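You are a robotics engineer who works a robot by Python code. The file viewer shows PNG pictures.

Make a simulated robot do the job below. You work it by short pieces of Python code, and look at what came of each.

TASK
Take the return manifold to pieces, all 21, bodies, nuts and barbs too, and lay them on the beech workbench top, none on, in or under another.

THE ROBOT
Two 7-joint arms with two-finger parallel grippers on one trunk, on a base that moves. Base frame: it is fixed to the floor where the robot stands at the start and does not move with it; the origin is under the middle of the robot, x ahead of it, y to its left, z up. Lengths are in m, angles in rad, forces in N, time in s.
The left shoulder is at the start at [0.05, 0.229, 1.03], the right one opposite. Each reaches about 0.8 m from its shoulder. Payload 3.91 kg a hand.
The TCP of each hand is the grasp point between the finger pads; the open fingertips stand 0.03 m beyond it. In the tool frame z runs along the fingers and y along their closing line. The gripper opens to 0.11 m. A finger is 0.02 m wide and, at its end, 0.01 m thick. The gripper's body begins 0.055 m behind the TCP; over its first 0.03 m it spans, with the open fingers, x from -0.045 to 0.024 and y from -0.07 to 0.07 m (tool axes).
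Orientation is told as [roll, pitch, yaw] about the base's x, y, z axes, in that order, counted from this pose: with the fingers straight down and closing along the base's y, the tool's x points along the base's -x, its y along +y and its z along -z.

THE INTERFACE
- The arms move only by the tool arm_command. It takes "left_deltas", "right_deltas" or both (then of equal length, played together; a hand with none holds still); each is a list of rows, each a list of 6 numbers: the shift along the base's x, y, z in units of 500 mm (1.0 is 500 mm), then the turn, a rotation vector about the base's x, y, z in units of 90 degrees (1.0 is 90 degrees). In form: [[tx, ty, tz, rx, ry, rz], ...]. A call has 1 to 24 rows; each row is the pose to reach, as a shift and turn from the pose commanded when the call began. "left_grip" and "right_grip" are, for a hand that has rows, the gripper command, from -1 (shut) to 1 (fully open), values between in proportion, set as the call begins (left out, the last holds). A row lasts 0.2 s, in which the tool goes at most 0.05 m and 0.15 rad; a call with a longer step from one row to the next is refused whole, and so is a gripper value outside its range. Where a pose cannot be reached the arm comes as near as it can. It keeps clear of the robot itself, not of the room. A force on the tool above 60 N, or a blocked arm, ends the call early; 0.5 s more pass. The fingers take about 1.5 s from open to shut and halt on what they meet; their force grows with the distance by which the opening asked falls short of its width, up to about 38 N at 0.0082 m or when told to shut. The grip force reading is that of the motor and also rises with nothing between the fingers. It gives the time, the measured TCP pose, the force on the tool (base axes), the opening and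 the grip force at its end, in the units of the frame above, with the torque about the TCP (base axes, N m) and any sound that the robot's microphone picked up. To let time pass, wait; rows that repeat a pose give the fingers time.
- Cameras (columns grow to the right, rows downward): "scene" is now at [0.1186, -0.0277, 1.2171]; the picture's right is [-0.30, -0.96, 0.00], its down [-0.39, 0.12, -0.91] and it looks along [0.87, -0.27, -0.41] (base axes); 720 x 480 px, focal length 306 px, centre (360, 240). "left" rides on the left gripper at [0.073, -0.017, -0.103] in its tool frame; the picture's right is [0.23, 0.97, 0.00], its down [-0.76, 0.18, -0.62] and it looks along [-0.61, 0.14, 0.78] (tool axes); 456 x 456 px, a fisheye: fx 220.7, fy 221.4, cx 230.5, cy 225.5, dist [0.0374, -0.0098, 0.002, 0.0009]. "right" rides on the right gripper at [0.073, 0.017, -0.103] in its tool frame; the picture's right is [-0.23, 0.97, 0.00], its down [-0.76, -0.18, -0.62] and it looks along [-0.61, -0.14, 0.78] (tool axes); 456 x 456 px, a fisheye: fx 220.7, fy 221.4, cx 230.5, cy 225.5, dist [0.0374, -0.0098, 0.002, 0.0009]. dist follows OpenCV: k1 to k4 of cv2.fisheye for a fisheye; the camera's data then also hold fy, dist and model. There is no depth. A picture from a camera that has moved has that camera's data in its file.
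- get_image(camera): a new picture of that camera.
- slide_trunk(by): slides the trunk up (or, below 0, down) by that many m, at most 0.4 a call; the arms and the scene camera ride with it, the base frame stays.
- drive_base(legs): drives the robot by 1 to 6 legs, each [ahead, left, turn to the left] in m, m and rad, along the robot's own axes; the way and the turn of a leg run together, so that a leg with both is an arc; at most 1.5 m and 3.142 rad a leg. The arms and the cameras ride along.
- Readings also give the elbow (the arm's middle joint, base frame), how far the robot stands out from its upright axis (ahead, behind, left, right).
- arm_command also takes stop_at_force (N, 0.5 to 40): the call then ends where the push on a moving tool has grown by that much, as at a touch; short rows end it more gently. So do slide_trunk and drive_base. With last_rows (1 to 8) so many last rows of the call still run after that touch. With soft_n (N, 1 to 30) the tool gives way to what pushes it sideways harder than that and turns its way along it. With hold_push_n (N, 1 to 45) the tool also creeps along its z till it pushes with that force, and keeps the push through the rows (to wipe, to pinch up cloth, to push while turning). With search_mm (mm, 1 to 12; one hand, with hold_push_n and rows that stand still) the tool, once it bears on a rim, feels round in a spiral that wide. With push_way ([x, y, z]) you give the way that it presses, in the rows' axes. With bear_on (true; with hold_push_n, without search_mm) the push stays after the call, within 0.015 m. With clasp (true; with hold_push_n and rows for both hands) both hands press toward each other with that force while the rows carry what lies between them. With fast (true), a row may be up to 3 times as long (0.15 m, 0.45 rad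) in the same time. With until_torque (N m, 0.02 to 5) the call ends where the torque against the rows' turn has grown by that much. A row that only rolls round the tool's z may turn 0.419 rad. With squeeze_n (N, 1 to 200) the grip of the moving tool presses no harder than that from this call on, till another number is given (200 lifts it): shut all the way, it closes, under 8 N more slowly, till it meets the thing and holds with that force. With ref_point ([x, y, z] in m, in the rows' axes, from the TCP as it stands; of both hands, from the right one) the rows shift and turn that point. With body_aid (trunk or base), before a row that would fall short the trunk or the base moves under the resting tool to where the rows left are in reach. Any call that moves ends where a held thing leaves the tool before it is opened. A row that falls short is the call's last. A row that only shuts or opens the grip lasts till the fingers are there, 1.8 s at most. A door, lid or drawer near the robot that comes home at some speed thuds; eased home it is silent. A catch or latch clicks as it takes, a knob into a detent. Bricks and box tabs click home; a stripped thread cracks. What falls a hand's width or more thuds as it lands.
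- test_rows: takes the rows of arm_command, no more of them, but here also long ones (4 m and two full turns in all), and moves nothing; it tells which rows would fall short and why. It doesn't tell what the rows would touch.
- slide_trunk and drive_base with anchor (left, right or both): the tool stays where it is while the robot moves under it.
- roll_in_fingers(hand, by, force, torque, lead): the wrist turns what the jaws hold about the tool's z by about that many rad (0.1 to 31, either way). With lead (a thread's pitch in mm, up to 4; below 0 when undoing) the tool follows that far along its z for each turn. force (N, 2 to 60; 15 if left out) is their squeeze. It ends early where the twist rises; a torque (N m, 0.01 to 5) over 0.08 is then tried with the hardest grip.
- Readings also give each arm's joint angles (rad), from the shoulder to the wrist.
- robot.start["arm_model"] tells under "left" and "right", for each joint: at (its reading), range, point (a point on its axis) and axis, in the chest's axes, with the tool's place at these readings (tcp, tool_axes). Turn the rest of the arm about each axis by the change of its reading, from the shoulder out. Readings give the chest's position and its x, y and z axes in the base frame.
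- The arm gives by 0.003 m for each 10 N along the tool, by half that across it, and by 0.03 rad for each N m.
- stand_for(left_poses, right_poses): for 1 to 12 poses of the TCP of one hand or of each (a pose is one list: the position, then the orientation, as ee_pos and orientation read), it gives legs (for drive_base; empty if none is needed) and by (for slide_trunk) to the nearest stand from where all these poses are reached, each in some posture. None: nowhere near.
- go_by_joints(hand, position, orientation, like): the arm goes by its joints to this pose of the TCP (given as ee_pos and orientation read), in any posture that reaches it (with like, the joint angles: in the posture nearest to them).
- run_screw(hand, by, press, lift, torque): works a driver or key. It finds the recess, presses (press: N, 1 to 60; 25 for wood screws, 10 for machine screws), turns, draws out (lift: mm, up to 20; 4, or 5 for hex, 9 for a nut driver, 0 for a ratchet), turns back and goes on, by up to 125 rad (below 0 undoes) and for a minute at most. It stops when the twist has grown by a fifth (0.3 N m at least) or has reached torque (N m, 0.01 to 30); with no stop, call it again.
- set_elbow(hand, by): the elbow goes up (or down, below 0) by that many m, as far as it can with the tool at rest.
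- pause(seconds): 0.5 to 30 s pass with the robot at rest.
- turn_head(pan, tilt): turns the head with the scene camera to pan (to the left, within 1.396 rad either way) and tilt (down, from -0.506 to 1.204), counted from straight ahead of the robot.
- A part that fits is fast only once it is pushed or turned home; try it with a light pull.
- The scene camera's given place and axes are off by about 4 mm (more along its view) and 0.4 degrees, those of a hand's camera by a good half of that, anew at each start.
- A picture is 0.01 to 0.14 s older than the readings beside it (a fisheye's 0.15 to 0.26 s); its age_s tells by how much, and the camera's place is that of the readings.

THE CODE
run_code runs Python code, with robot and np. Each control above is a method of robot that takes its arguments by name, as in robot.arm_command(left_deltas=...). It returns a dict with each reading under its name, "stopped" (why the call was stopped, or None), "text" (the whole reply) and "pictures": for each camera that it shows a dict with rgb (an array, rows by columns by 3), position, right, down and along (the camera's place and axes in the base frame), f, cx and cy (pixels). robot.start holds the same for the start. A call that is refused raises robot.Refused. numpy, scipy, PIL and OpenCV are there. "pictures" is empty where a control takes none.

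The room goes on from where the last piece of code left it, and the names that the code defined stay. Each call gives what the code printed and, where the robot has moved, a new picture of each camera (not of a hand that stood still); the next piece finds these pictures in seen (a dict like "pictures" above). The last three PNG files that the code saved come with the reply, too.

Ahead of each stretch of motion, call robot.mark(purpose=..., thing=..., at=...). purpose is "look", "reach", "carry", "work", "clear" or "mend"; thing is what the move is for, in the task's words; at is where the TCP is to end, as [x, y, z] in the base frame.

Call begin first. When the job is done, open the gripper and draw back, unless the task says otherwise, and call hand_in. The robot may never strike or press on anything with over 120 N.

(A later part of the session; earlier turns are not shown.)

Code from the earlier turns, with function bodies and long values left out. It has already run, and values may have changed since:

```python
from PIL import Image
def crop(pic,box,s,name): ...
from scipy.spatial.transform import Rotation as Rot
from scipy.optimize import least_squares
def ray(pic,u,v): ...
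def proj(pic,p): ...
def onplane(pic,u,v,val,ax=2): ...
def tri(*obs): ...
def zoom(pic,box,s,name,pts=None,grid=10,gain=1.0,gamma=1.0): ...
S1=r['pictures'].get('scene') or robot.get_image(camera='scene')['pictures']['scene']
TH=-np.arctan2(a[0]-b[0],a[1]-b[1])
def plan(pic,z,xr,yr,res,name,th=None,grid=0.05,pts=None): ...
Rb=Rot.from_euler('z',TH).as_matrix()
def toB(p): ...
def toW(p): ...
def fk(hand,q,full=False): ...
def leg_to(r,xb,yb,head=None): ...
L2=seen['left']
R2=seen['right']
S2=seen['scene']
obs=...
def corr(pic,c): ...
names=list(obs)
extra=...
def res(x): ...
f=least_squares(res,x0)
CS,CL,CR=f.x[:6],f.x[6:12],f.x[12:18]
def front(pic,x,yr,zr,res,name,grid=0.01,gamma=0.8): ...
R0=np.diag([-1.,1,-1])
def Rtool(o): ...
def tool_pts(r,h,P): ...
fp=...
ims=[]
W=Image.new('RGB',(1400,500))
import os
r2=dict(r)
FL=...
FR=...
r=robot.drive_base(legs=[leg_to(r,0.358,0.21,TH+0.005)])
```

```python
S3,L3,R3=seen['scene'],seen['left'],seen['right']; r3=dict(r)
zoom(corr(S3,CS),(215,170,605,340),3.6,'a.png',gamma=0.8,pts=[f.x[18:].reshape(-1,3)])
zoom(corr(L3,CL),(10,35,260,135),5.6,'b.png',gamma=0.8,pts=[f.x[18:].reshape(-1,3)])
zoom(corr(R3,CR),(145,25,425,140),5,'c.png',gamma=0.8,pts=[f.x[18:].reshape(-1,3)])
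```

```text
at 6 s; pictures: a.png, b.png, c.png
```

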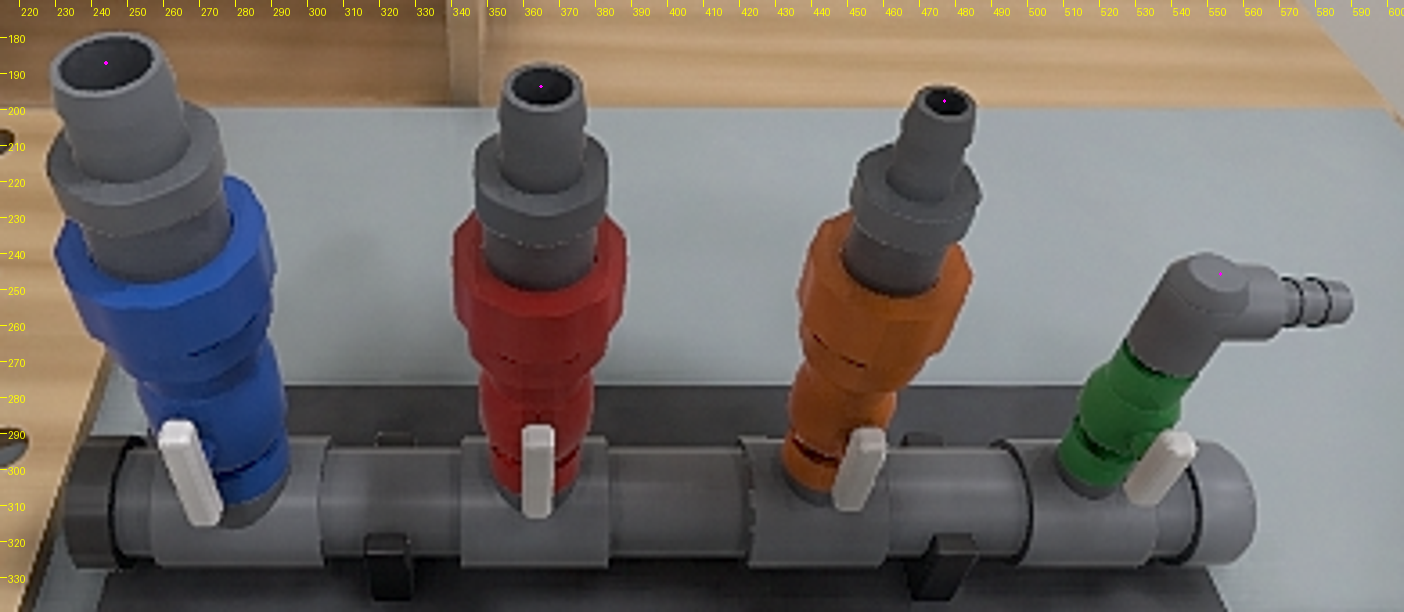

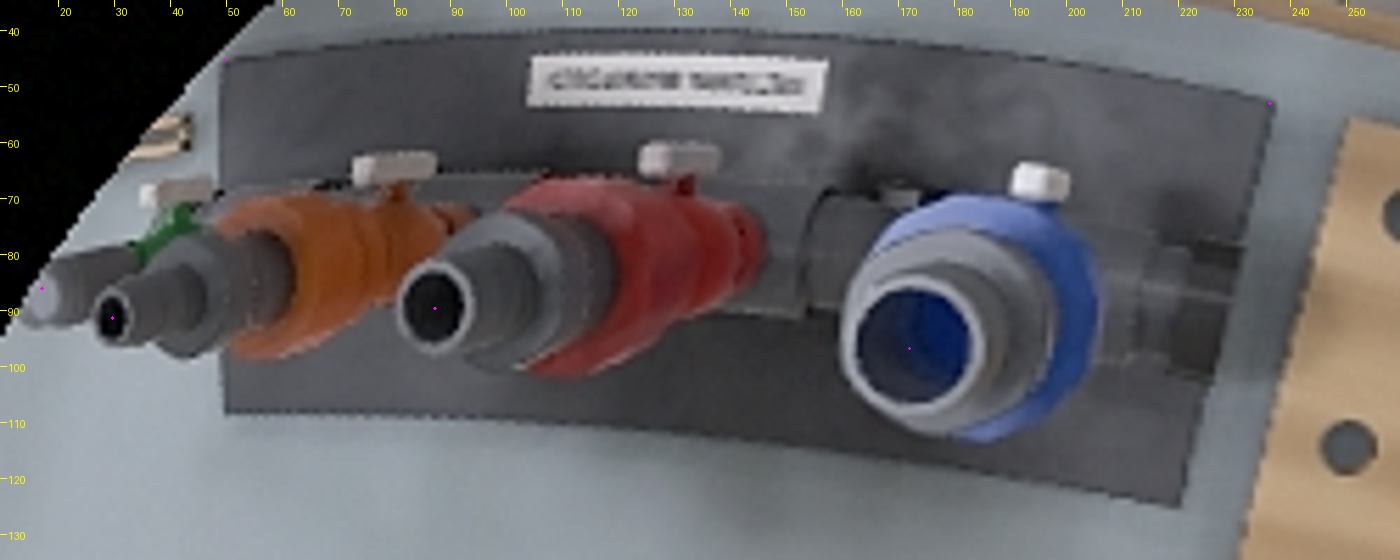

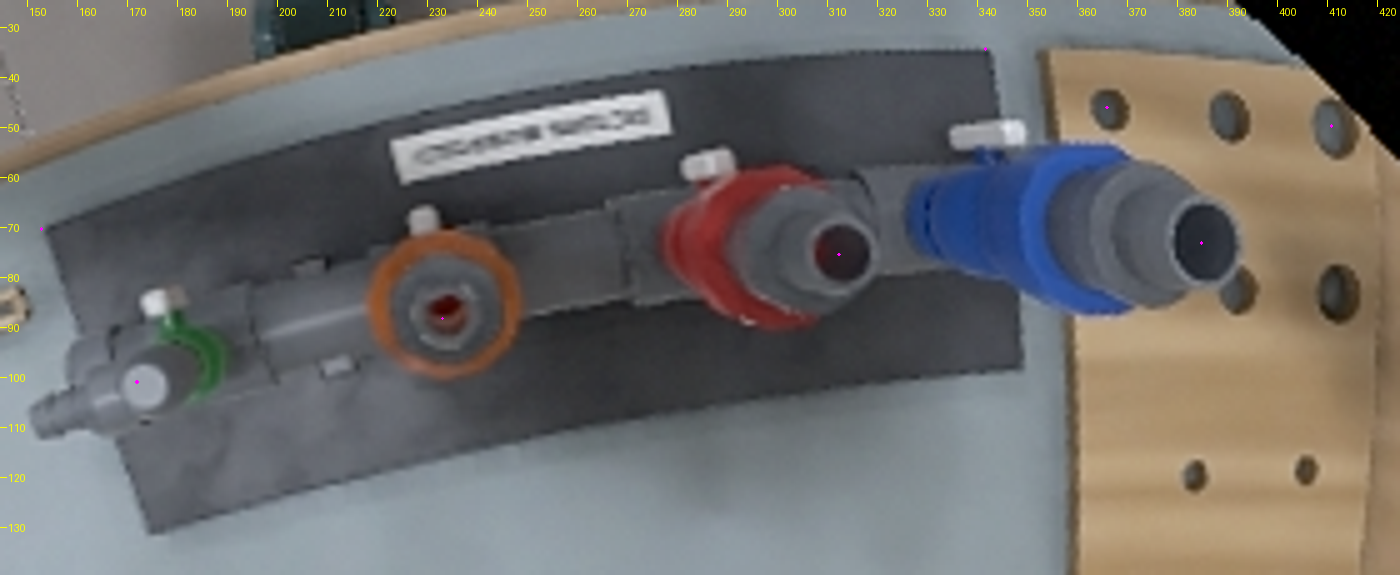

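```python
OB={n:[('s',S2,*o[0]),('l',L2,*o[1]),('r',R2,*o[2])]+[('s',)+e for e in extra.get(n,[])] for n,o in obs.items()}
for n,u in dict(blue=(243.9,186.5),red=(364.8,193.2),orange=(476.8,197.2),elbow=(552.5,245.3)).items(): OB[n].append(('s',S3,*u))
for n,u in dict(blue=(172.3,95.6),red=(87,89.3),orange=(29.6,91),elbow=(17.3,86.8),plFL=(236.7,53),plFR=(49.5,45)).items(): OB[n].append(('l',L3,*u))
for n,u in dict(blue=(385.3,72.7),red=(312.6,74.8),orange=(233.6,86.8),elbow=(173.7,101.3),plFL=(342.3,34.2),plFR=(153,70.3),h11=(411.2,49.9),h13=(366.3,46.2)).items(): OB[n].append(('r',R3,*u))
def res(x):
    C=dict(s=x[:6],l=x[6:12],r=x[12:18]); X=x[18:].reshape(-1,3); out=[]
    for n,p in zip(names,X):
        for c,pic,u,v in OB[n]: out+=list((proj(corr(pic,C[c]),p)-[u,v])/.5)
    for F,h,c,pics in [(FL,'left','l',[(r2,L2),(r3,L3)]),(FR,'right','r',[(r2,R2),(r3,R3)])]:
        for rr,pic in pics:
            for p,uv in F: out+=list((proj(corr(pic,C[c]),tool_pts(rr,h,p))-uv)/1.0)
    out+=list(C['s']/[.003,.003,.006,.005,.005,.005])+list(C['l']/[.0015,.0015,.003,.003,.003,.003])+list(C['r']/[.0015,.0015,.003,.003,.003,.003])
    return np.array(out)
f=least_squares(res,f.x,loss='soft_l1'); print(f.cost,f.x[:18].reshape(3,6))
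for n,p in zip(names,f.x[18:].reshape(-1,3)): print(n,toB(p))
CS,CL,CR=f.x[:6],f.x[6:12],f.x[12:18]
CC=dict(scene=CS,left=CL,right=CR)
def cam(n,src=None): return corr((src or seen)[n],CC[n])
def snap(n): return corr(robot.get_image(camera=n)['pictures'][n],CC[n])

from scipy.spatial.transform import Slerp
def ori(yaw=0,pitch=0,roll=0):
    "bench-frame turn from fingers-down; pitch>0 leans the fingertips away from the camera side"
    return Rot.from_euler('z',TH+np.radians(yaw))*Rot.from_euler('y',-np.radians(pitch))*Rot.from_euler('x',np.radians(roll))
def pose(h,rr=None):
    rr=rr or r; return np.array(rr[h+'_ee_pos']),Rot.from_euler('xyz',rr[h+'_orientation'])
def here(h): 
    p,R=pose(h); return toB(p)
def yaw_of(h): return np.degrees(r[h+'_orientation'][2]-TH)
def path(p0,R0_,wps,step=0.042,rstep=0.13,blend=0.035,n=None,end=0.35):
    "wps: list of (bench pos, Rotation or None). Rounded corners, eased ends."
    Ps=[np.array(p0)]+[toW(w[0]) for w in wps]; Rs=[R0_]
    for w in wps: Rs.append(w[1] if w[1] is not None else Rs[-1])
    dense=[]
    def seg(i,t): return Ps[i]+(Ps[i+1]-Ps[i])*t, Rs[i]*Rot.from_rotvec((Rs[i].inv()*Rs[i+1]).as_rotvec()*t)
    Ls=[max(np.linalg.norm(Ps[i+1]-Ps[i]),1e-6) for i in range(len(Ps)-1)]
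    m=len(Ls); cut=[0]+[min(blend,0.45*Ls[i],0.45*Ls[i+1]) for i in range(m-1)]+[0]
    for i in range(m):
        a=cut[i]/Ls[i]; b=1-cut[i+1]/Ls[i]
        for t in np.linspace(a,b,40): dense.append(seg(i,t))
        if i<m-1:
            c=cut[i+1]/Ls[i+1]
            for t in np.linspace(0,1,20)[1:-1]:
                A=seg(i,b+(1-b)*t); B=seg(i+1,c*t)
                dense.append((A[0]*(1-t)+B[0]*t, A[1]*Rot.from_rotvec((A[1].inv()*B[1]).as_rotvec()*t)))
    cost=[0]
    for a,b in zip(dense[:-1],dense[1:]): cost.append(cost[-1]+max(np.linalg.norm(b[0]-a[0])/step,(a[1].inv()*b[1]).magnitude()/rstep)+1e-9)
    cost=np.array(cost); T=cost[-1]
    def wts(N):
        w=np.ones(N)
        if N>=4: w[0]=0.55; w[-1]=end; w[-2]=0.7
        elif N>=2: w[-1]=0.6
        return w
    N=1
    while wts(N).sum()<T: N+=1
    if n: N=max(N,n)
    s=np.cumsum(wts(N)); s=s/s[-1]*T
    DP=np.array([d[0] for d in dense]); sl=Slerp(cost,Rot.concatenate([d[1] for d in dense]))
    return [(np.array([np.interp(x,cost,DP[:,k]) for k in range(3)]),sl(min(x,T))) for x in s]
def rows_of(p0,R0_,pl): return [list(map(float,np.r_[(p-p0)/0.5,(R*R0_.inv()).as_rotvec()/(np.pi/2)])) for p,R in pl]
def gcmd(w): return float(np.clip(2*w/0.11-1,-1,1))
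def show(h):
    p,R=pose(h); e=(Rot.from_euler('z',-TH)*R).as_euler('xyz',degrees=True)
    print(h,'t=%.1f'%r['clock'],'pos',toB(p),'rpy',np.round(e,1),'F',np.round(toB(r[h+'_contact_force']),1),'T',np.round(toB(r[h+'_ft_torque']),2),'w',r[h+'_gripper_width'],'gf',r[h+'_grip_force'],'| stop:',r['stopped'])
    std=('clock','left_','right_','trunk tr','robot x','stands out','chest','head pan')
    for l in r['text'].split('\n'):
        if l.strip() and not l.startswith(std): print('   >>',l)
def move(h,wps,w=None,hold=0,pk={},test=False,**kw):
    global r
    p0,R0_=pose(h); pl=path(p0,R0_,wps,**pk); pl+= [pl[-1]]*hold
    if test:
        rw=rows_of(p0,R0_,pl)
        if len(rw)>24: rw=[rw[int(i)] for i in np.round(np.linspace(0,len(rw)-1,24))]
        return len(pl),robot.test_rows(**{h+'_deltas':rw})['text']
    first=True
    while pl:
        k=len(pl) if len(pl)<=24 else (len(pl)+1)//2 if len(pl)<=48 else 24
        a={h+'_deltas':rows_of(p0,R0_,pl[:k])}
        if w is not None and first: a[h+'_grip']=gcmd(w)
        r=robot.arm_command(**a,**kw); p0,R0_=pl[k-1]; pl=pl[k:]; first=False
        if r['stopped']: break
    show(h); return r
def grip(h,w,**kw):
    global r
    r=robot.arm_command(**{h+'_deltas':[[0]*6],h+'_grip':gcmd(w)},**kw); show(h); return r
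def mark(p,t,at): robot.mark(purpose=p,thing=t,at=[float(x) for x in toW(at)])
AX={n:toB(p)[:2] for n,p in zip(names,f.x[18:].reshape(-1,3))}
b=AX['blue']
print(move('left',[([*b,1.07],ori(0)),([*b,0.99],None)],test=True))
print(move('left',[([*b,1.07],ori(0)),([*b,0.99],None),([*b,0.99],ori(90)),([*b,1.04],None),([0.885,0.765,0.95],None),([0.885,0.765,0.81],None)],test=True))
print(move('left',[([*b,1.07],ori(0)),([*b,0.99],None),([*b,0.99],ori(90)),([*b,1.04],None),([0.605,0.645,0.95],None),([0.605,0.645,0.80],None)],test=True))
o=AX['orange']
print(move('left',[([*o,1.07],ori(0)),([*o,0.98],None),([*o,0.98],ori(90)),([*o,0.90],ori(0))],test=True))
```

```text
35.44958907072261 [[-0.0005  0.0041  0.0072 -0.0016 -0.0008 -0.0008]
 [-0.0016  0.0015  0.0021 -0.0002  0.0069  0.0047]
 [-0.0003  0.0016 -0.0004  0.0005  0.0012  0.0003]]
blue [0.6983 0.316  1.0101]
red [0.6999 0.2065 1.0021]
orange [0.7013 0.1011 0.9967]
elbow [0.7008 0.0009 0.9317]
plFL [0.6176 0.374  0.7742]
plFR [ 0.6222 -0.0628  0.771 ]
h11 [0.6439 0.5723 0.7854]
h13 [0.6454 0.4302 0.7844]
(6, 'every row is in reach')
(34, 'every row is in reach')
(31, 'every row is in reach')
(35, 'left hand would fall short: row 5, 6, 7, 8, 9, 10, 11, 12, 13, 14, 15, 16, 17, 18, 19, 20, 21, 22, 23, 24 (row 5: the arm would meet the other arm; short by 0.042 m and 0.0 rad; another posture of the arm reaches the last pose; with body_aid the robot looks for a place from which the rows are in reach)')
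at 6 s; pictures: scene
```

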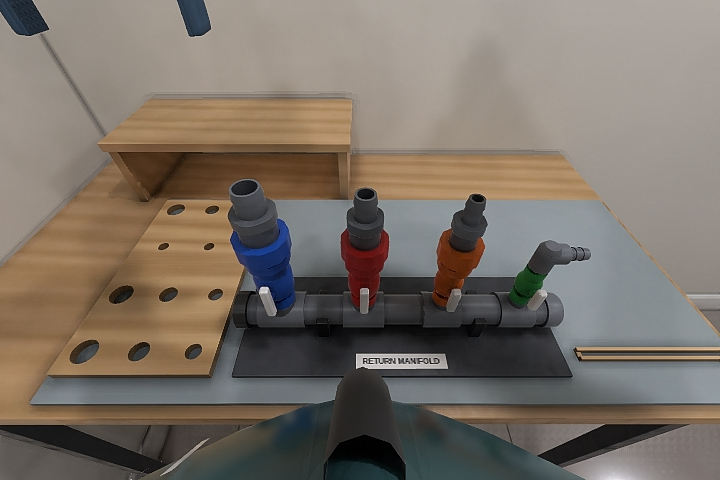

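```python
AX['green']=np.array([0.7022,0.0012])
b=AX['blue']
mark('reach','barb of the blue branch',[*b,0.992])
move('left',[([*b,1.065],ori(0)),([*b,0.992],None)],w=0.068)
def circ(c,z,rad,n=36):
    t=np.linspace(0,2*np.pi,n,endpoint=False); return np.stack([c[0]+rad*np.cos(t),c[1]+rad*np.sin(t),np.full(n,z)],1)@Rb.T
Lp=snap('left'); Sp=snap('scene')
zoom(Lp,(120,110,340,300),5,'a.png',pts=[circ(b,1.010,0.0145),circ(b,0.981,0.0235),circ(b,0.953,0.032)],gamma=0.7)
zoom(Sp,(170,120,340,320),5,'b.png',pts=[circ(b,1.010,0.0145),circ(b,0.981,0.0235),circ(b,0.953,0.032)],gamma=0.7)
```

```text
left t=8.2 pos [0.6991 0.3174 0.9893] rpy [-0.1  0.   0.4] F [-0.1  0.1  0. ] T [ 0.02 -0.02  0.  ] w 0.0675 gf 0.1 | stop: None
   >> left joints allow a turn about the tool's z of: [1.396, -5.411]
at 8 s; pictures: scene, left, a.png, b.png
```

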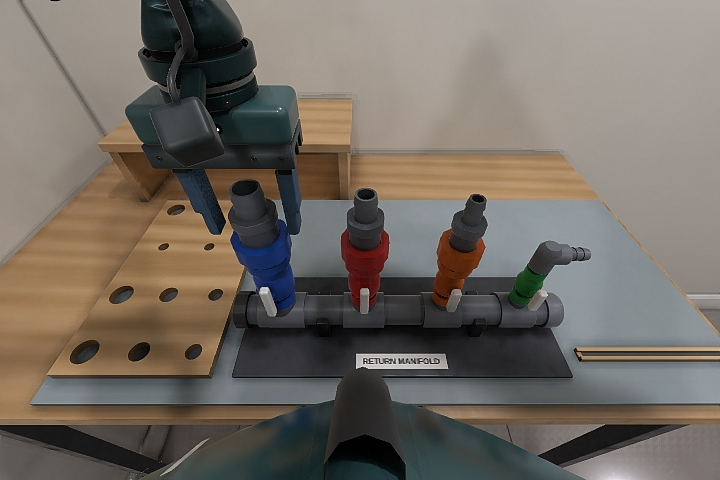

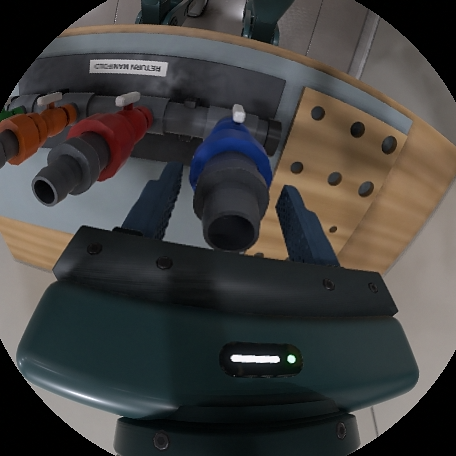

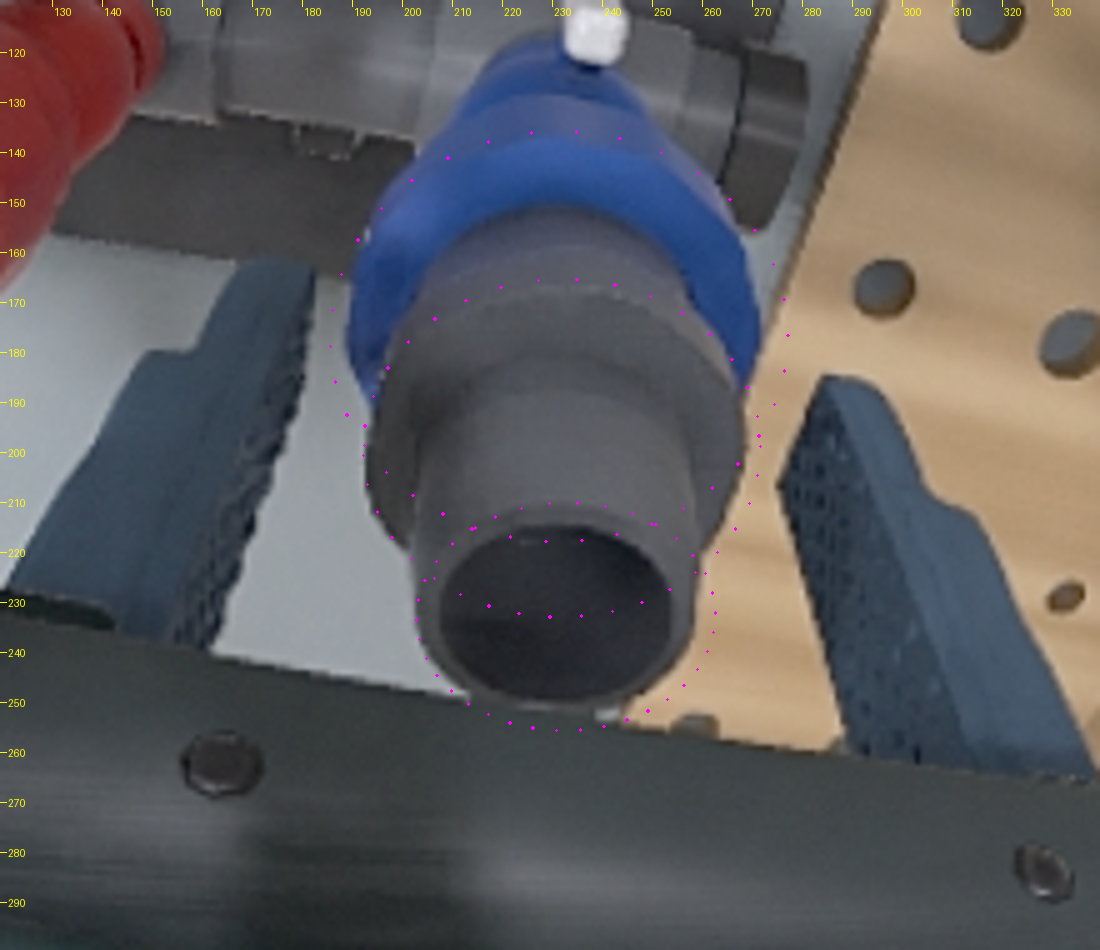

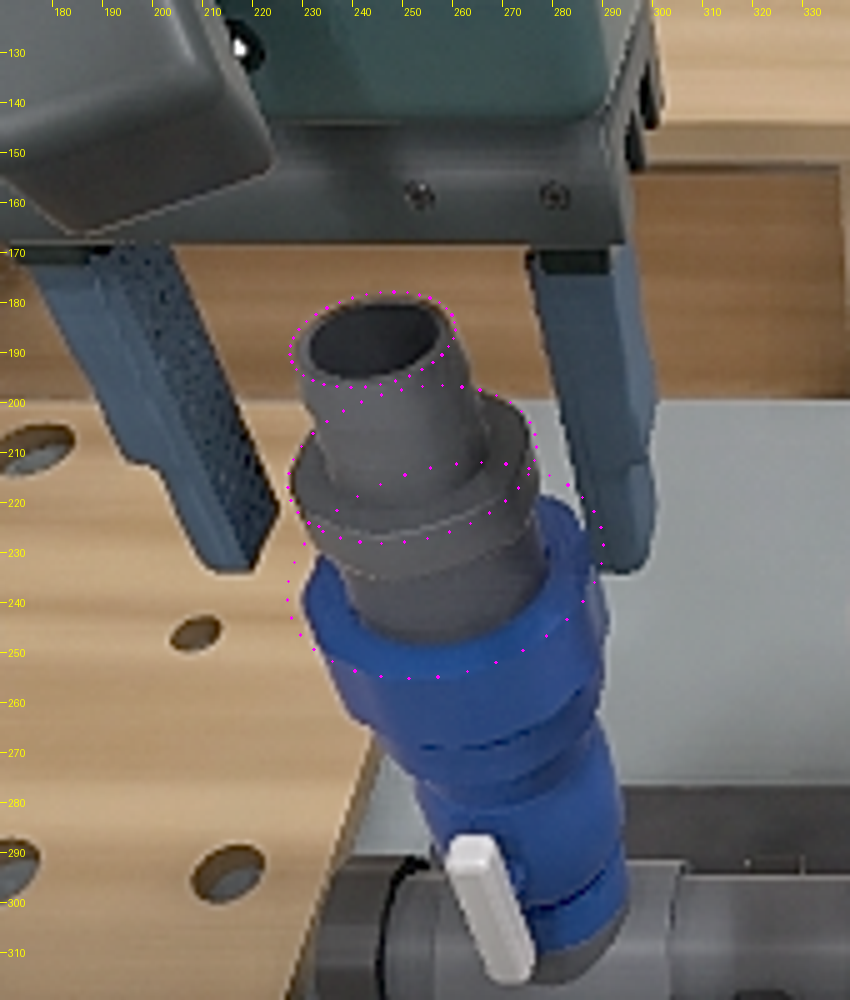

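```python
g=robot.get_image(camera='left'); print(g['text']); print(r['text'])
```

```text
taken
clock: 8.2
left_ee_pos: [0.7456, 0.1832, 0.9893]
left_orientation: [-0.001, 0.0, -0.178]
left_contact_force: [-0.1, 0.1, 0.0]
left_ft_torque: [0.02, -0.02, 0.0]
left_gripper_width: 0.0675
left_grip_force: 0.1
left_joint angles: [2.21, 0.632, -1.756, 2.051, -1.026, 1.524, -1.782]
left_elbow: [0.7212, 0.4797, 1.1848]
right_ee_pos: [0.7583, -0.0572, 1.2025]
right_orientation: [0.003, 0.0, -0.182]
right_contact_force: [-0.4, 0.5, -0.7]
right_ft_torque: [0.01, -0.01, -0.02]
right_gripper_width: 0.1102
right_grip_force: 0.1
right_joint angles: [2.447, 0.431, -1.688, 1.295, -0.84, 2.009, -2.155]
right_elbow: [0.5626, -0.2374, 1.2517]
left joints allow a turn about the tool's z of: [1.396, -5.411]
trunk travel left (down, up): [-0.25, 0.253]
robot x, y, heading: [0.3903, 0.1393, -0.177]
stands out: [0.444, 0.295, 0.459, 0.407]
chest position: [0.3899, 0.1392, 1.0304]
chest axes: [[0.984, -0.1784, 0.0], [0.1784, 0.984, 0.0], [0.0, 0.0, 1.0]]
head pan, tilt: [-0.002, 0.798]
at 8 s; pictures: none, as the robot has not moved
```

```python
AX['blue']=np.array([0.6982,0.3153]); b=AX['blue']
mark('work','barb of the blue branch',[*b,0.991])
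move('left',[([*b,0.991],ori(0))],w=0.0,hold=7)
def turn(h,deg,dz=0,step=0.3,hold=0,**kw):
    "turn about the upright, + is anticlockwise from above"
    global r
    a=np.radians(deg); n=max(1,int(np.ceil(abs(a)/step)))
    rows=[[0,0,dz*i/n/0.5,0,0,a*i/n/(np.pi/2)] for i in range(1,n+1)]; rows+=[rows[-1]]*hold
    r=robot.arm_command(**{h+'_deltas':rows},**kw); show(h); return r
turn('left',90,step=0.14,hold=3,until_torque=1.2)
zoom(snap('scene'),(170,120,340,320),5,'b.png',gamma=0.7)
```

```text
left t=9.9 pos [0.6989 0.3142 0.9934] rpy [-0.2  0.  -0.2] F [-0.3  0.3  0. ] T [-0.04 -0.02  0.  ] w 0.0447 gf 38.5 | stop: None
   >> left joints allow a turn about the tool's z of: [1.396, -5.411]
left t=13.5 pos [0.699  0.3153 0.9923] rpy [-0.3 -0.1 89.6] F [ 2.7  2.8 -4.1] T [ 0.02 -0.17 -0.01] w 0.0447 gf 37.8 | stop: None
   >> left joints allow a turn about the tool's z of: [2.967, -3.84]
at 14 s; pictures: scene, left, b.png
```

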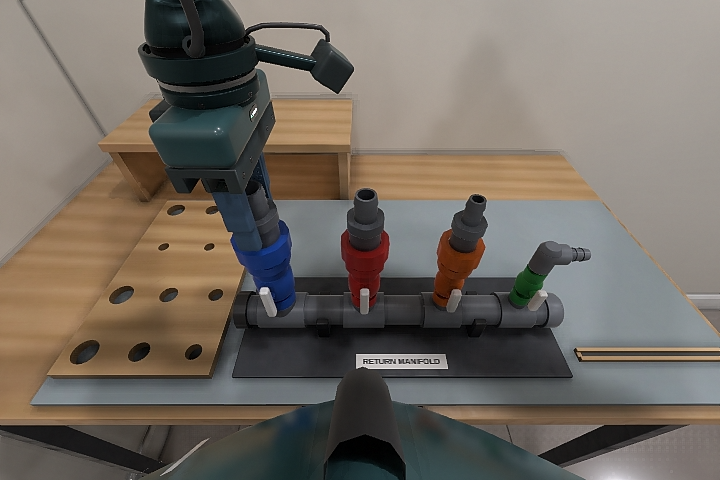

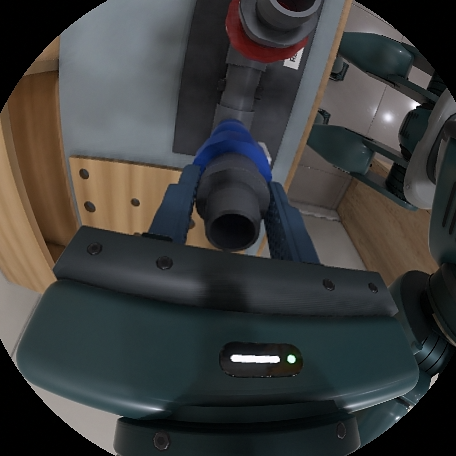

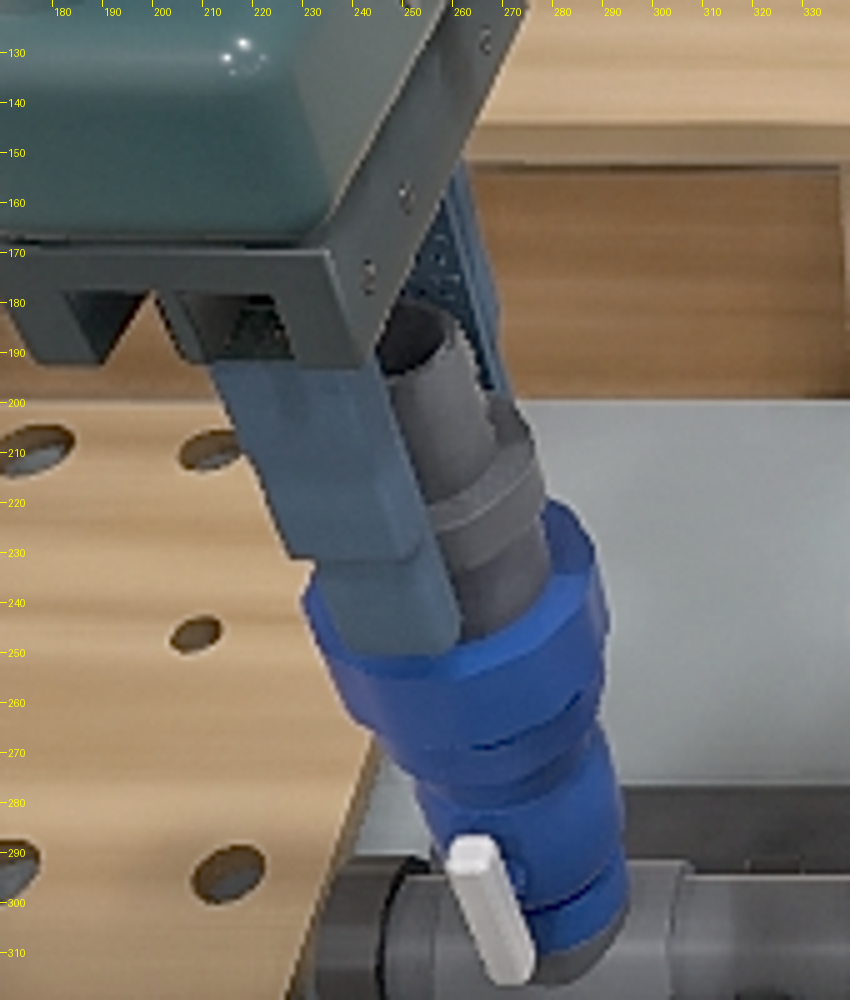

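```python
def shift(h,d,n=4,hold=0,w=None,**kw):
    global r
    d=toW(d); rows=[list(map(float,np.r_[d*i/n/0.5,0,0,0])) for i in range(1,n+1)]; rows+=[rows[-1]]*hold
    a={h+'_deltas':rows}
    if w is not None: a[h+'_grip']=gcmd(w)
    r=robot.arm_command(**a,**kw); show(h); return r
mark('work','barb of the blue branch',[*b,1.005])
shift('left',[0.0005,0.001,0.012],n=8,stop_at_force=14)
zoom(snap('scene'),(170,120,340,320),5,'b.png',gamma=0.7)
```

```text
left t=15.9 pos [0.6982 0.3164 1.0049] rpy [-0.1 -0.1 89.5] F [-0.4  0.   0. ] T [-0.02  0.03 -0.02] w 0.0447 gf 37.8 | stop: None
   >> left joints allow a turn about the tool's z of: [2.967, -3.84]
   >> heard: pop
at 16 s; pictures: scene, left, b.png
```

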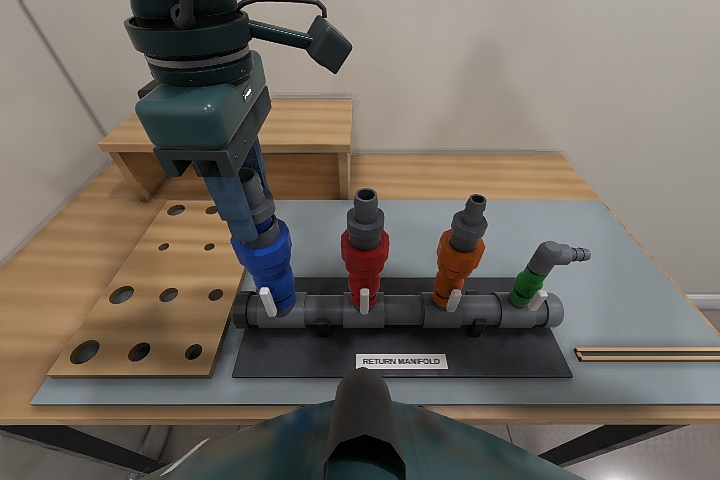

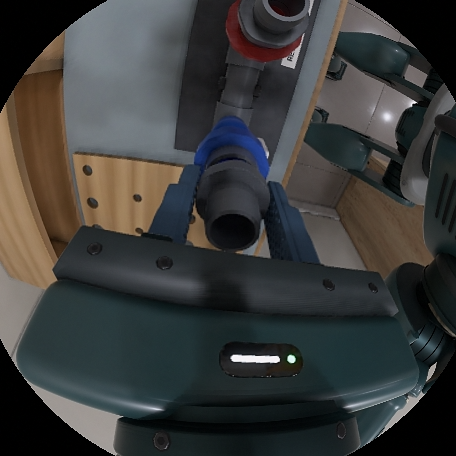

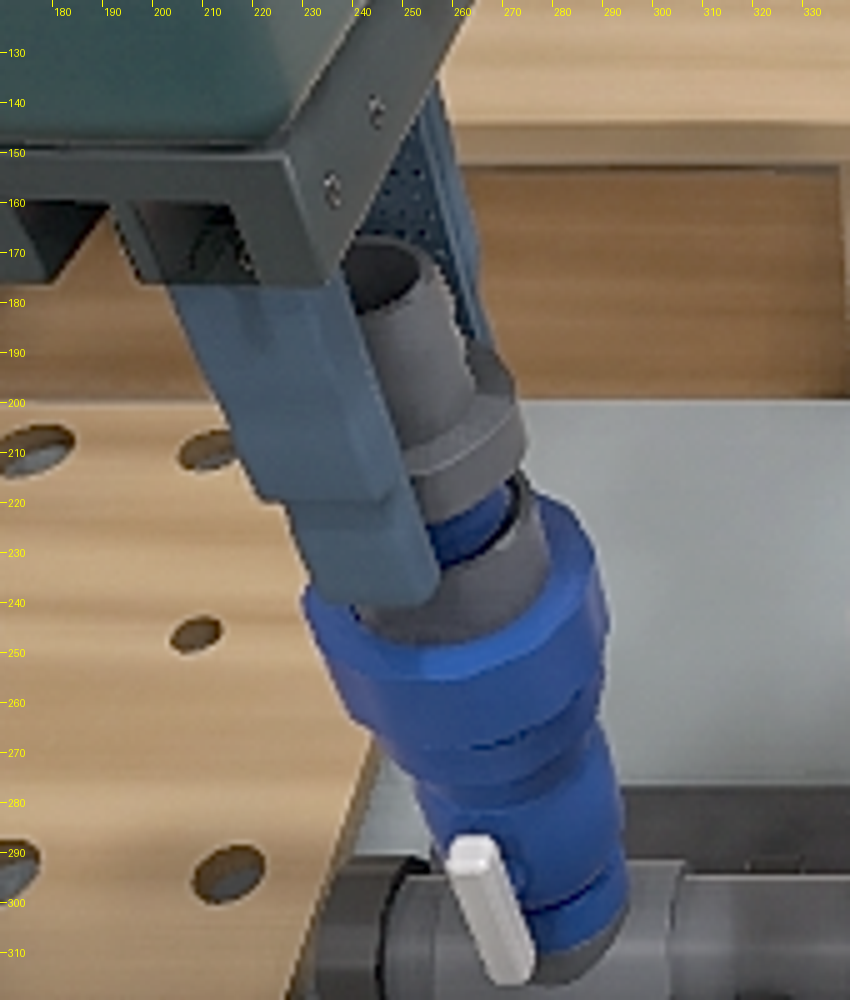

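```python
mark('carry','barb of the blue branch',[0.885,0.765,0.81])
shift('left',[0,0,0.03],n=3)
Sp=snap('scene')
zoom(Sp,(170,100,340,300),5,'b.png',gamma=0.7)
front(Sp,0.698,(0.26,0.38),(0.90,1.06),0.00017,'a.png')
```

```text
left t=16.9 pos [0.6974 0.3138 1.0351] rpy [-0.1 -0.1 89.5] F [ 0.2 -0.4 -0.1] T [0.02 0.01 0.02] w 0.0447 gf 37.2 | stop: None
   >> left joints allow a turn about the tool's z of: [2.967, -3.84]
at 17 s; pictures: scene, left, b.png, a.png
```

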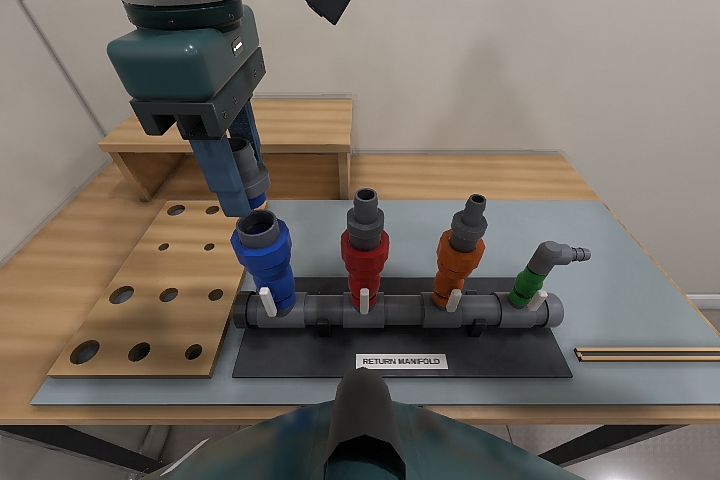

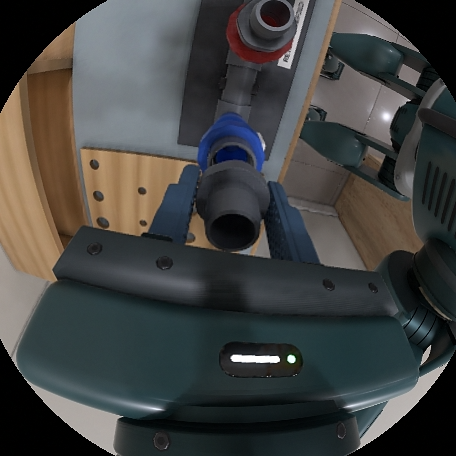

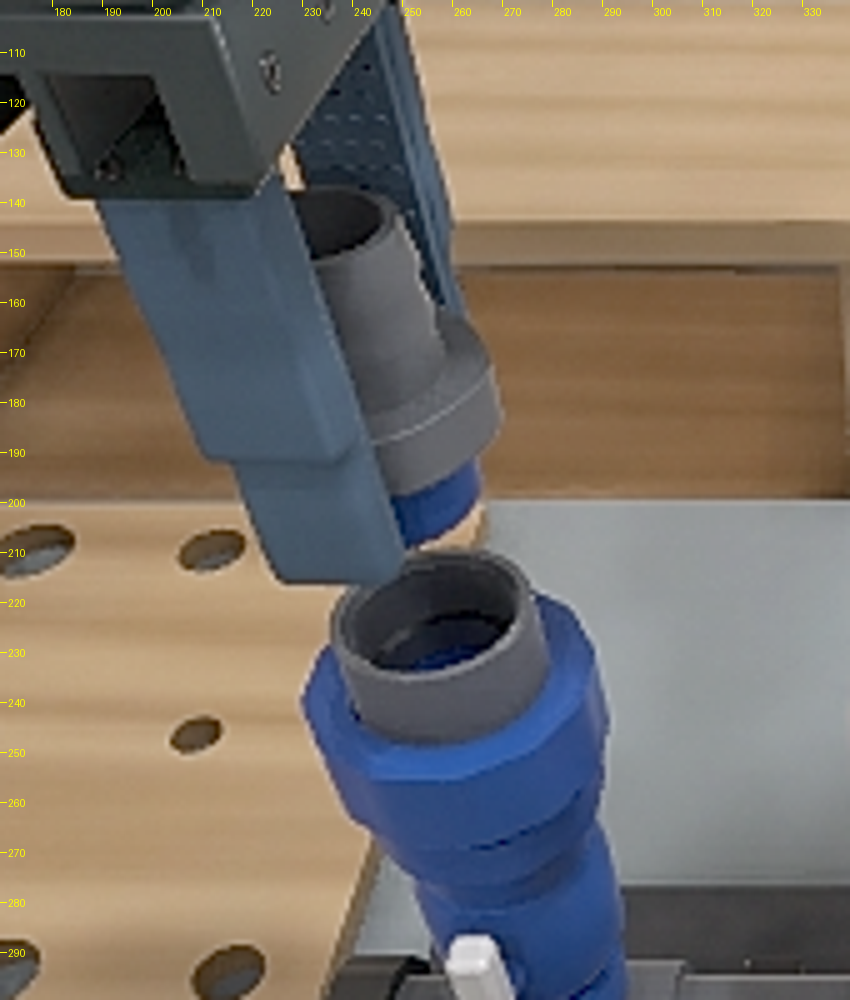

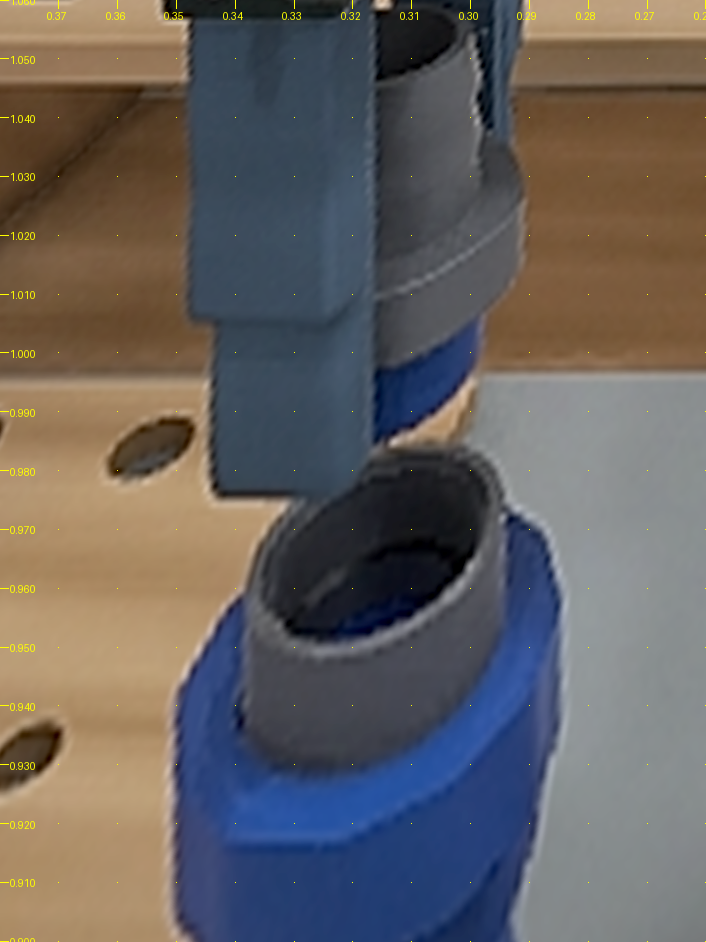

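```python
CMD={'left':(toW([0.6979,0.3149,1.0357]),ori(90)),'right':pose('right')}
def resync(h): CMD[h]=pose(h)
def move(h,wps,w=None,hold=0,pk={},test=False,**kw):
    global r
    p0,R0_=CMD[h]; pl=path(p0,R0_,wps,**pk); pl+= [pl[-1]]*hold
    if test:
        rw=rows_of(p0,R0_,pl)
        if len(rw)>24: rw=[rw[int(i)] for i in np.round(np.linspace(0,len(rw)-1,24))]
        return len(pl),robot.test_rows(**{h+'_deltas':rw})['text']
    first=True
    while pl:
        k=len(pl) if len(pl)<=24 else (len(pl)+1)//2 if len(pl)<=48 else 24
        a={h+'_deltas':rows_of(p0,R0_,pl[:k])}
        if w is not None and first: a[h+'_grip']=gcmd(w)
        r=robot.arm_command(**a,**kw); p0,R0_=pl[k-1]; pl=pl[k:]; first=False
        CMD[h]=(p0,R0_)
        if r['stopped']: resync(h); break
    show(h)
    if np.linalg.norm(CMD[h][0]-pose(h)[0])>0.005: print('   !! off the aim by',toB(pose(h)[0]-CMD[h][0]))
    return r
def cmdpos(h): return toB(CMD[h][0])
def shift(h,d,n=4,hold=0,w=None,**kw):
    global r
    d=toW(d); rows=[list(map(float,np.r_[d*i/n/0.5,0,0,0])) for i in range(1,n+1)]; rows+=[rows[-1]]*hold
    a={h+'_deltas':rows}
    if w is not None: a[h+'_grip']=gcmd(w)
    r=robot.arm_command(**a,**kw); show(h)
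    CMD[h]=(CMD[h][0]+d,CMD[h][1])
    if r['stopped']: resync(h)
    return r
ZT=0.769
wp=[([0.72,0.42,1.03],None),([0.875,0.762,0.90],None),([0.875,0.762,0.820],None)]
print(move('left',wp,test=True))
move('left',wp)
print(toB(r['left_elbow']))
shift('left',[0,0,-0.022],n=8,stop_at_force=2.5)
```

```text
(16, 'every row is in reach')
left t=20.6 pos [0.8753 0.7637 0.8188] rpy [-0.1 -0.1 89.5] F [-0.5 -0.6  0.4] T [ 0.06  0.03 -0.02] w 0.0447 gf 37.6 | stop: None
   >> left joints allow a turn about the tool's z of: [1.222, -4.712]
[0.586  0.6902 1.0585]
left t=22.6 pos [0.875  0.7629 0.7965] rpy [-0.1 -0.1 89.5] F [-0.2  0.3 -0.8] T [ 0.04 -0.   -0.01] w 0.0447 gf 37.7 | stop: None
   >> left joints allow a turn about the tool's z of: [1.222, -4.712]
at 23 s; pictures: scene, left
```

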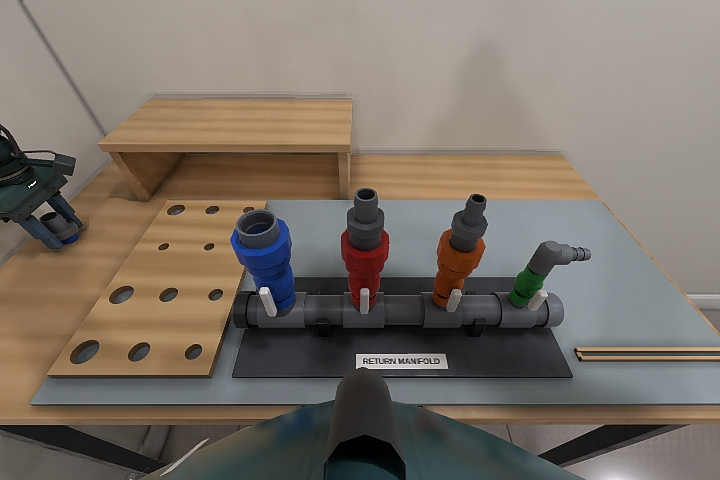

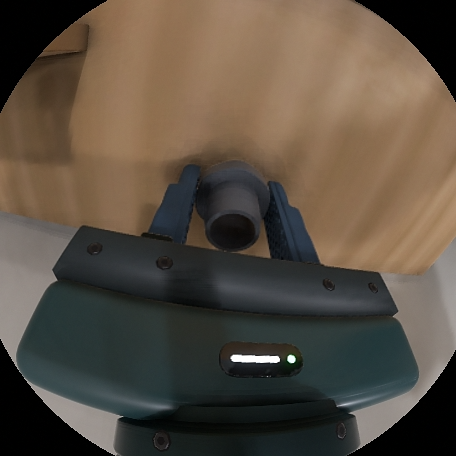

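```python
shift('left',[0,0,-0.015],n=6,stop_at_force=2.5)
zoom(snap('scene'),(0,140,140,280),7,'a.png',gamma=0.7)
```

```text
left t=23.6 pos [0.8751 0.7628 0.7964] rpy [-0.1 -0.1 89.5] F [-0.8 -0.1  0.5] T [-0.01 -0.04 -0.04] w 0.0447 gf 37.4 | stop: stopped in row 2 (left hand): the force on the tool changed by as much as was asked; the commanded pose now lies on the row's line, as far along as the tool got
   >> left joints allow a turn about the tool's z of: [1.222, -4.712]
   >> stopped in row 2 (left hand): the force on the tool changed by as much as was asked; the commanded pose now lies on the row's line, as far along as the tool got
at 24 s; pictures: scene, a.png
```

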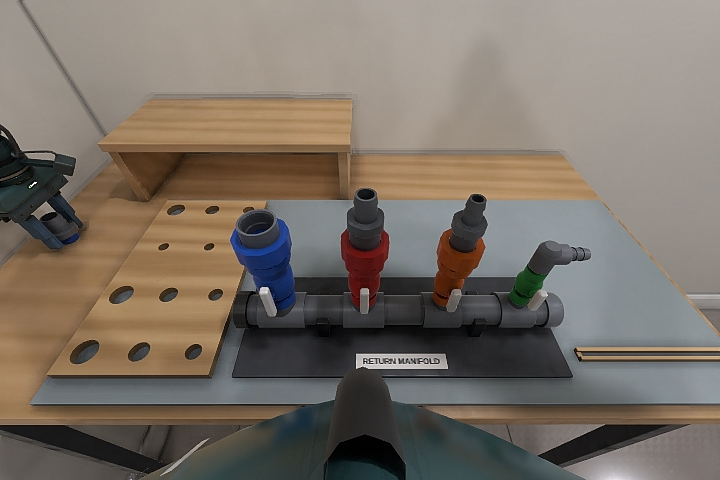

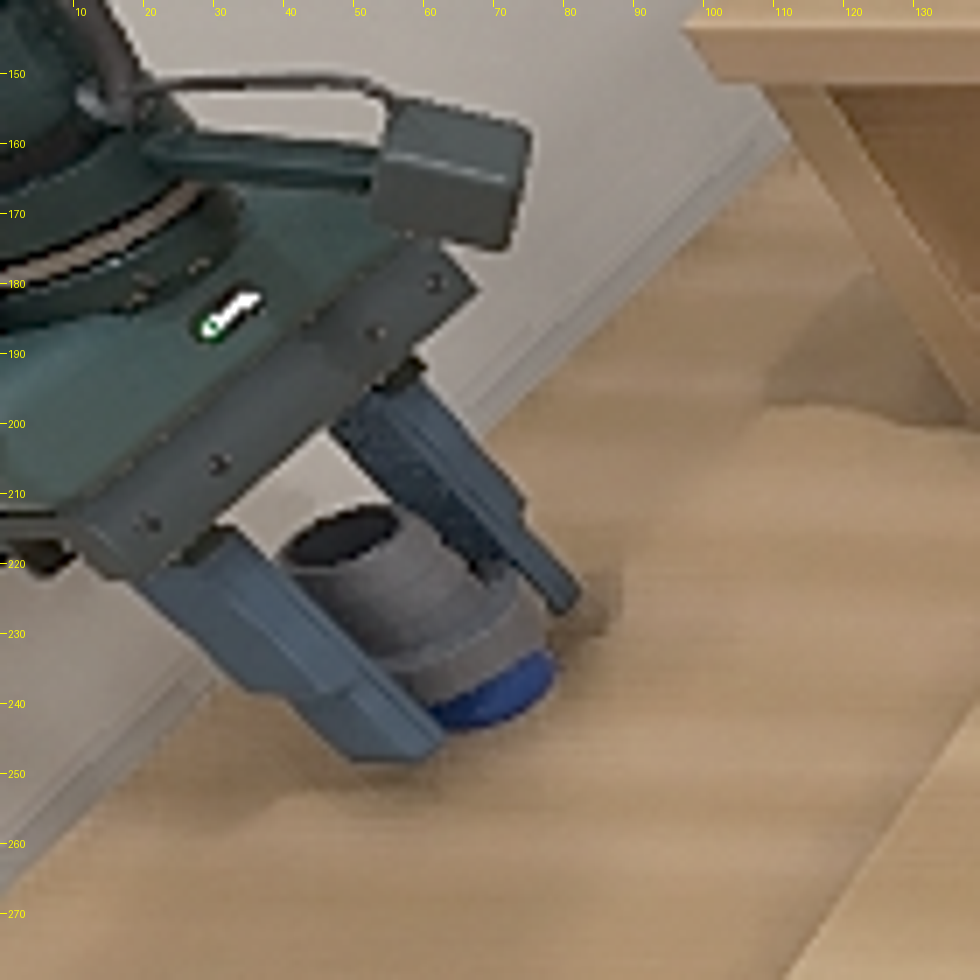

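```python
ZT=0.757
c=AX['red']
wp=[([0.875,0.762,0.90],None),([0.73,0.42,1.05],None),([*c,1.06],None),([*c,0.986],None)]
print(move('left',wp,test=True))
mark('clear','barb of the blue branch',[0.875,0.762,0.90])
grip('left',0.06)
```

```text
(20, 'every row is in reach')
left t=24.1 pos [0.8751 0.7628 0.7964] rpy [-0.1 -0.1 89.5] F [ 0.1 -0.1  0.1] T [0.01 0.01 0.  ] w 0.0599 gf 0.0 | stop: None
   >> left joints allow a turn about the tool's z of: [1.222, -4.712]
at 24 s; pictures: scene, left
```

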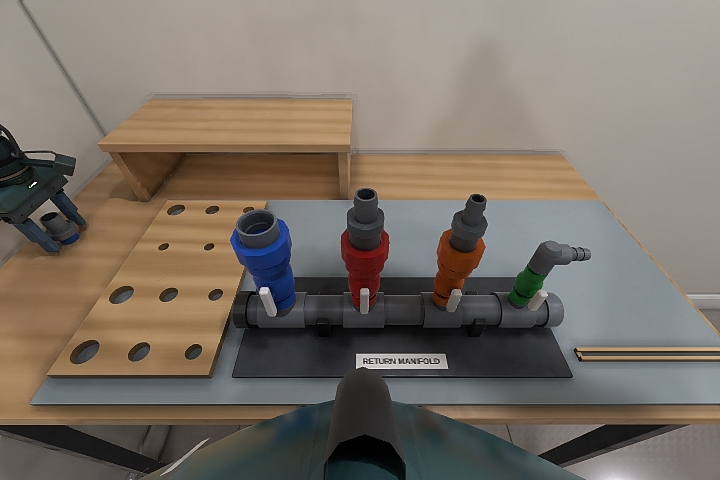

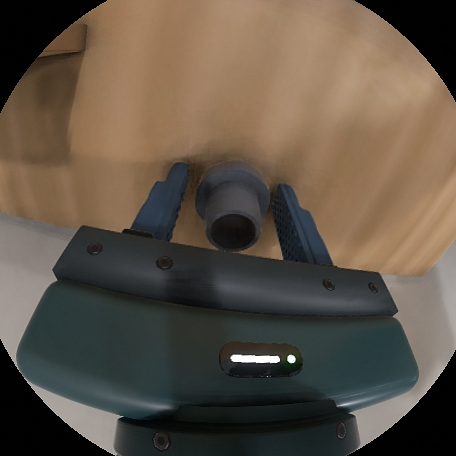

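```python
AX['red']=np.array([0.6998,0.2059]); c=AX['red']
mark('reach','barb of the red branch',[*c,0.986])
wp=[([0.875,0.762,0.90],None),([0.73,0.42,1.045],None),([*c,1.05],None),([*c,0.986],None)]
move('left',wp)
Lp=snap('left')
zoom(Lp,(140,120,320,280),5,'a.png',pts=[circ(c,1.002,0.0105),circ(c,0.974,0.0185),circ(c,0.945,0.026)],gamma=0.7)
```

```text
left t=28.7 pos [0.6992 0.2077 0.986 ] rpy [-0.1 -0.1 89.5] F [-0.4  1.4 -0.5] T [-0.02  0.01 -0.01] w 0.0599 gf 0.1 | stop: None
   >> left joints allow a turn about the tool's z of: [2.967, -3.665]
at 29 s; pictures: scene, left, a.png
```

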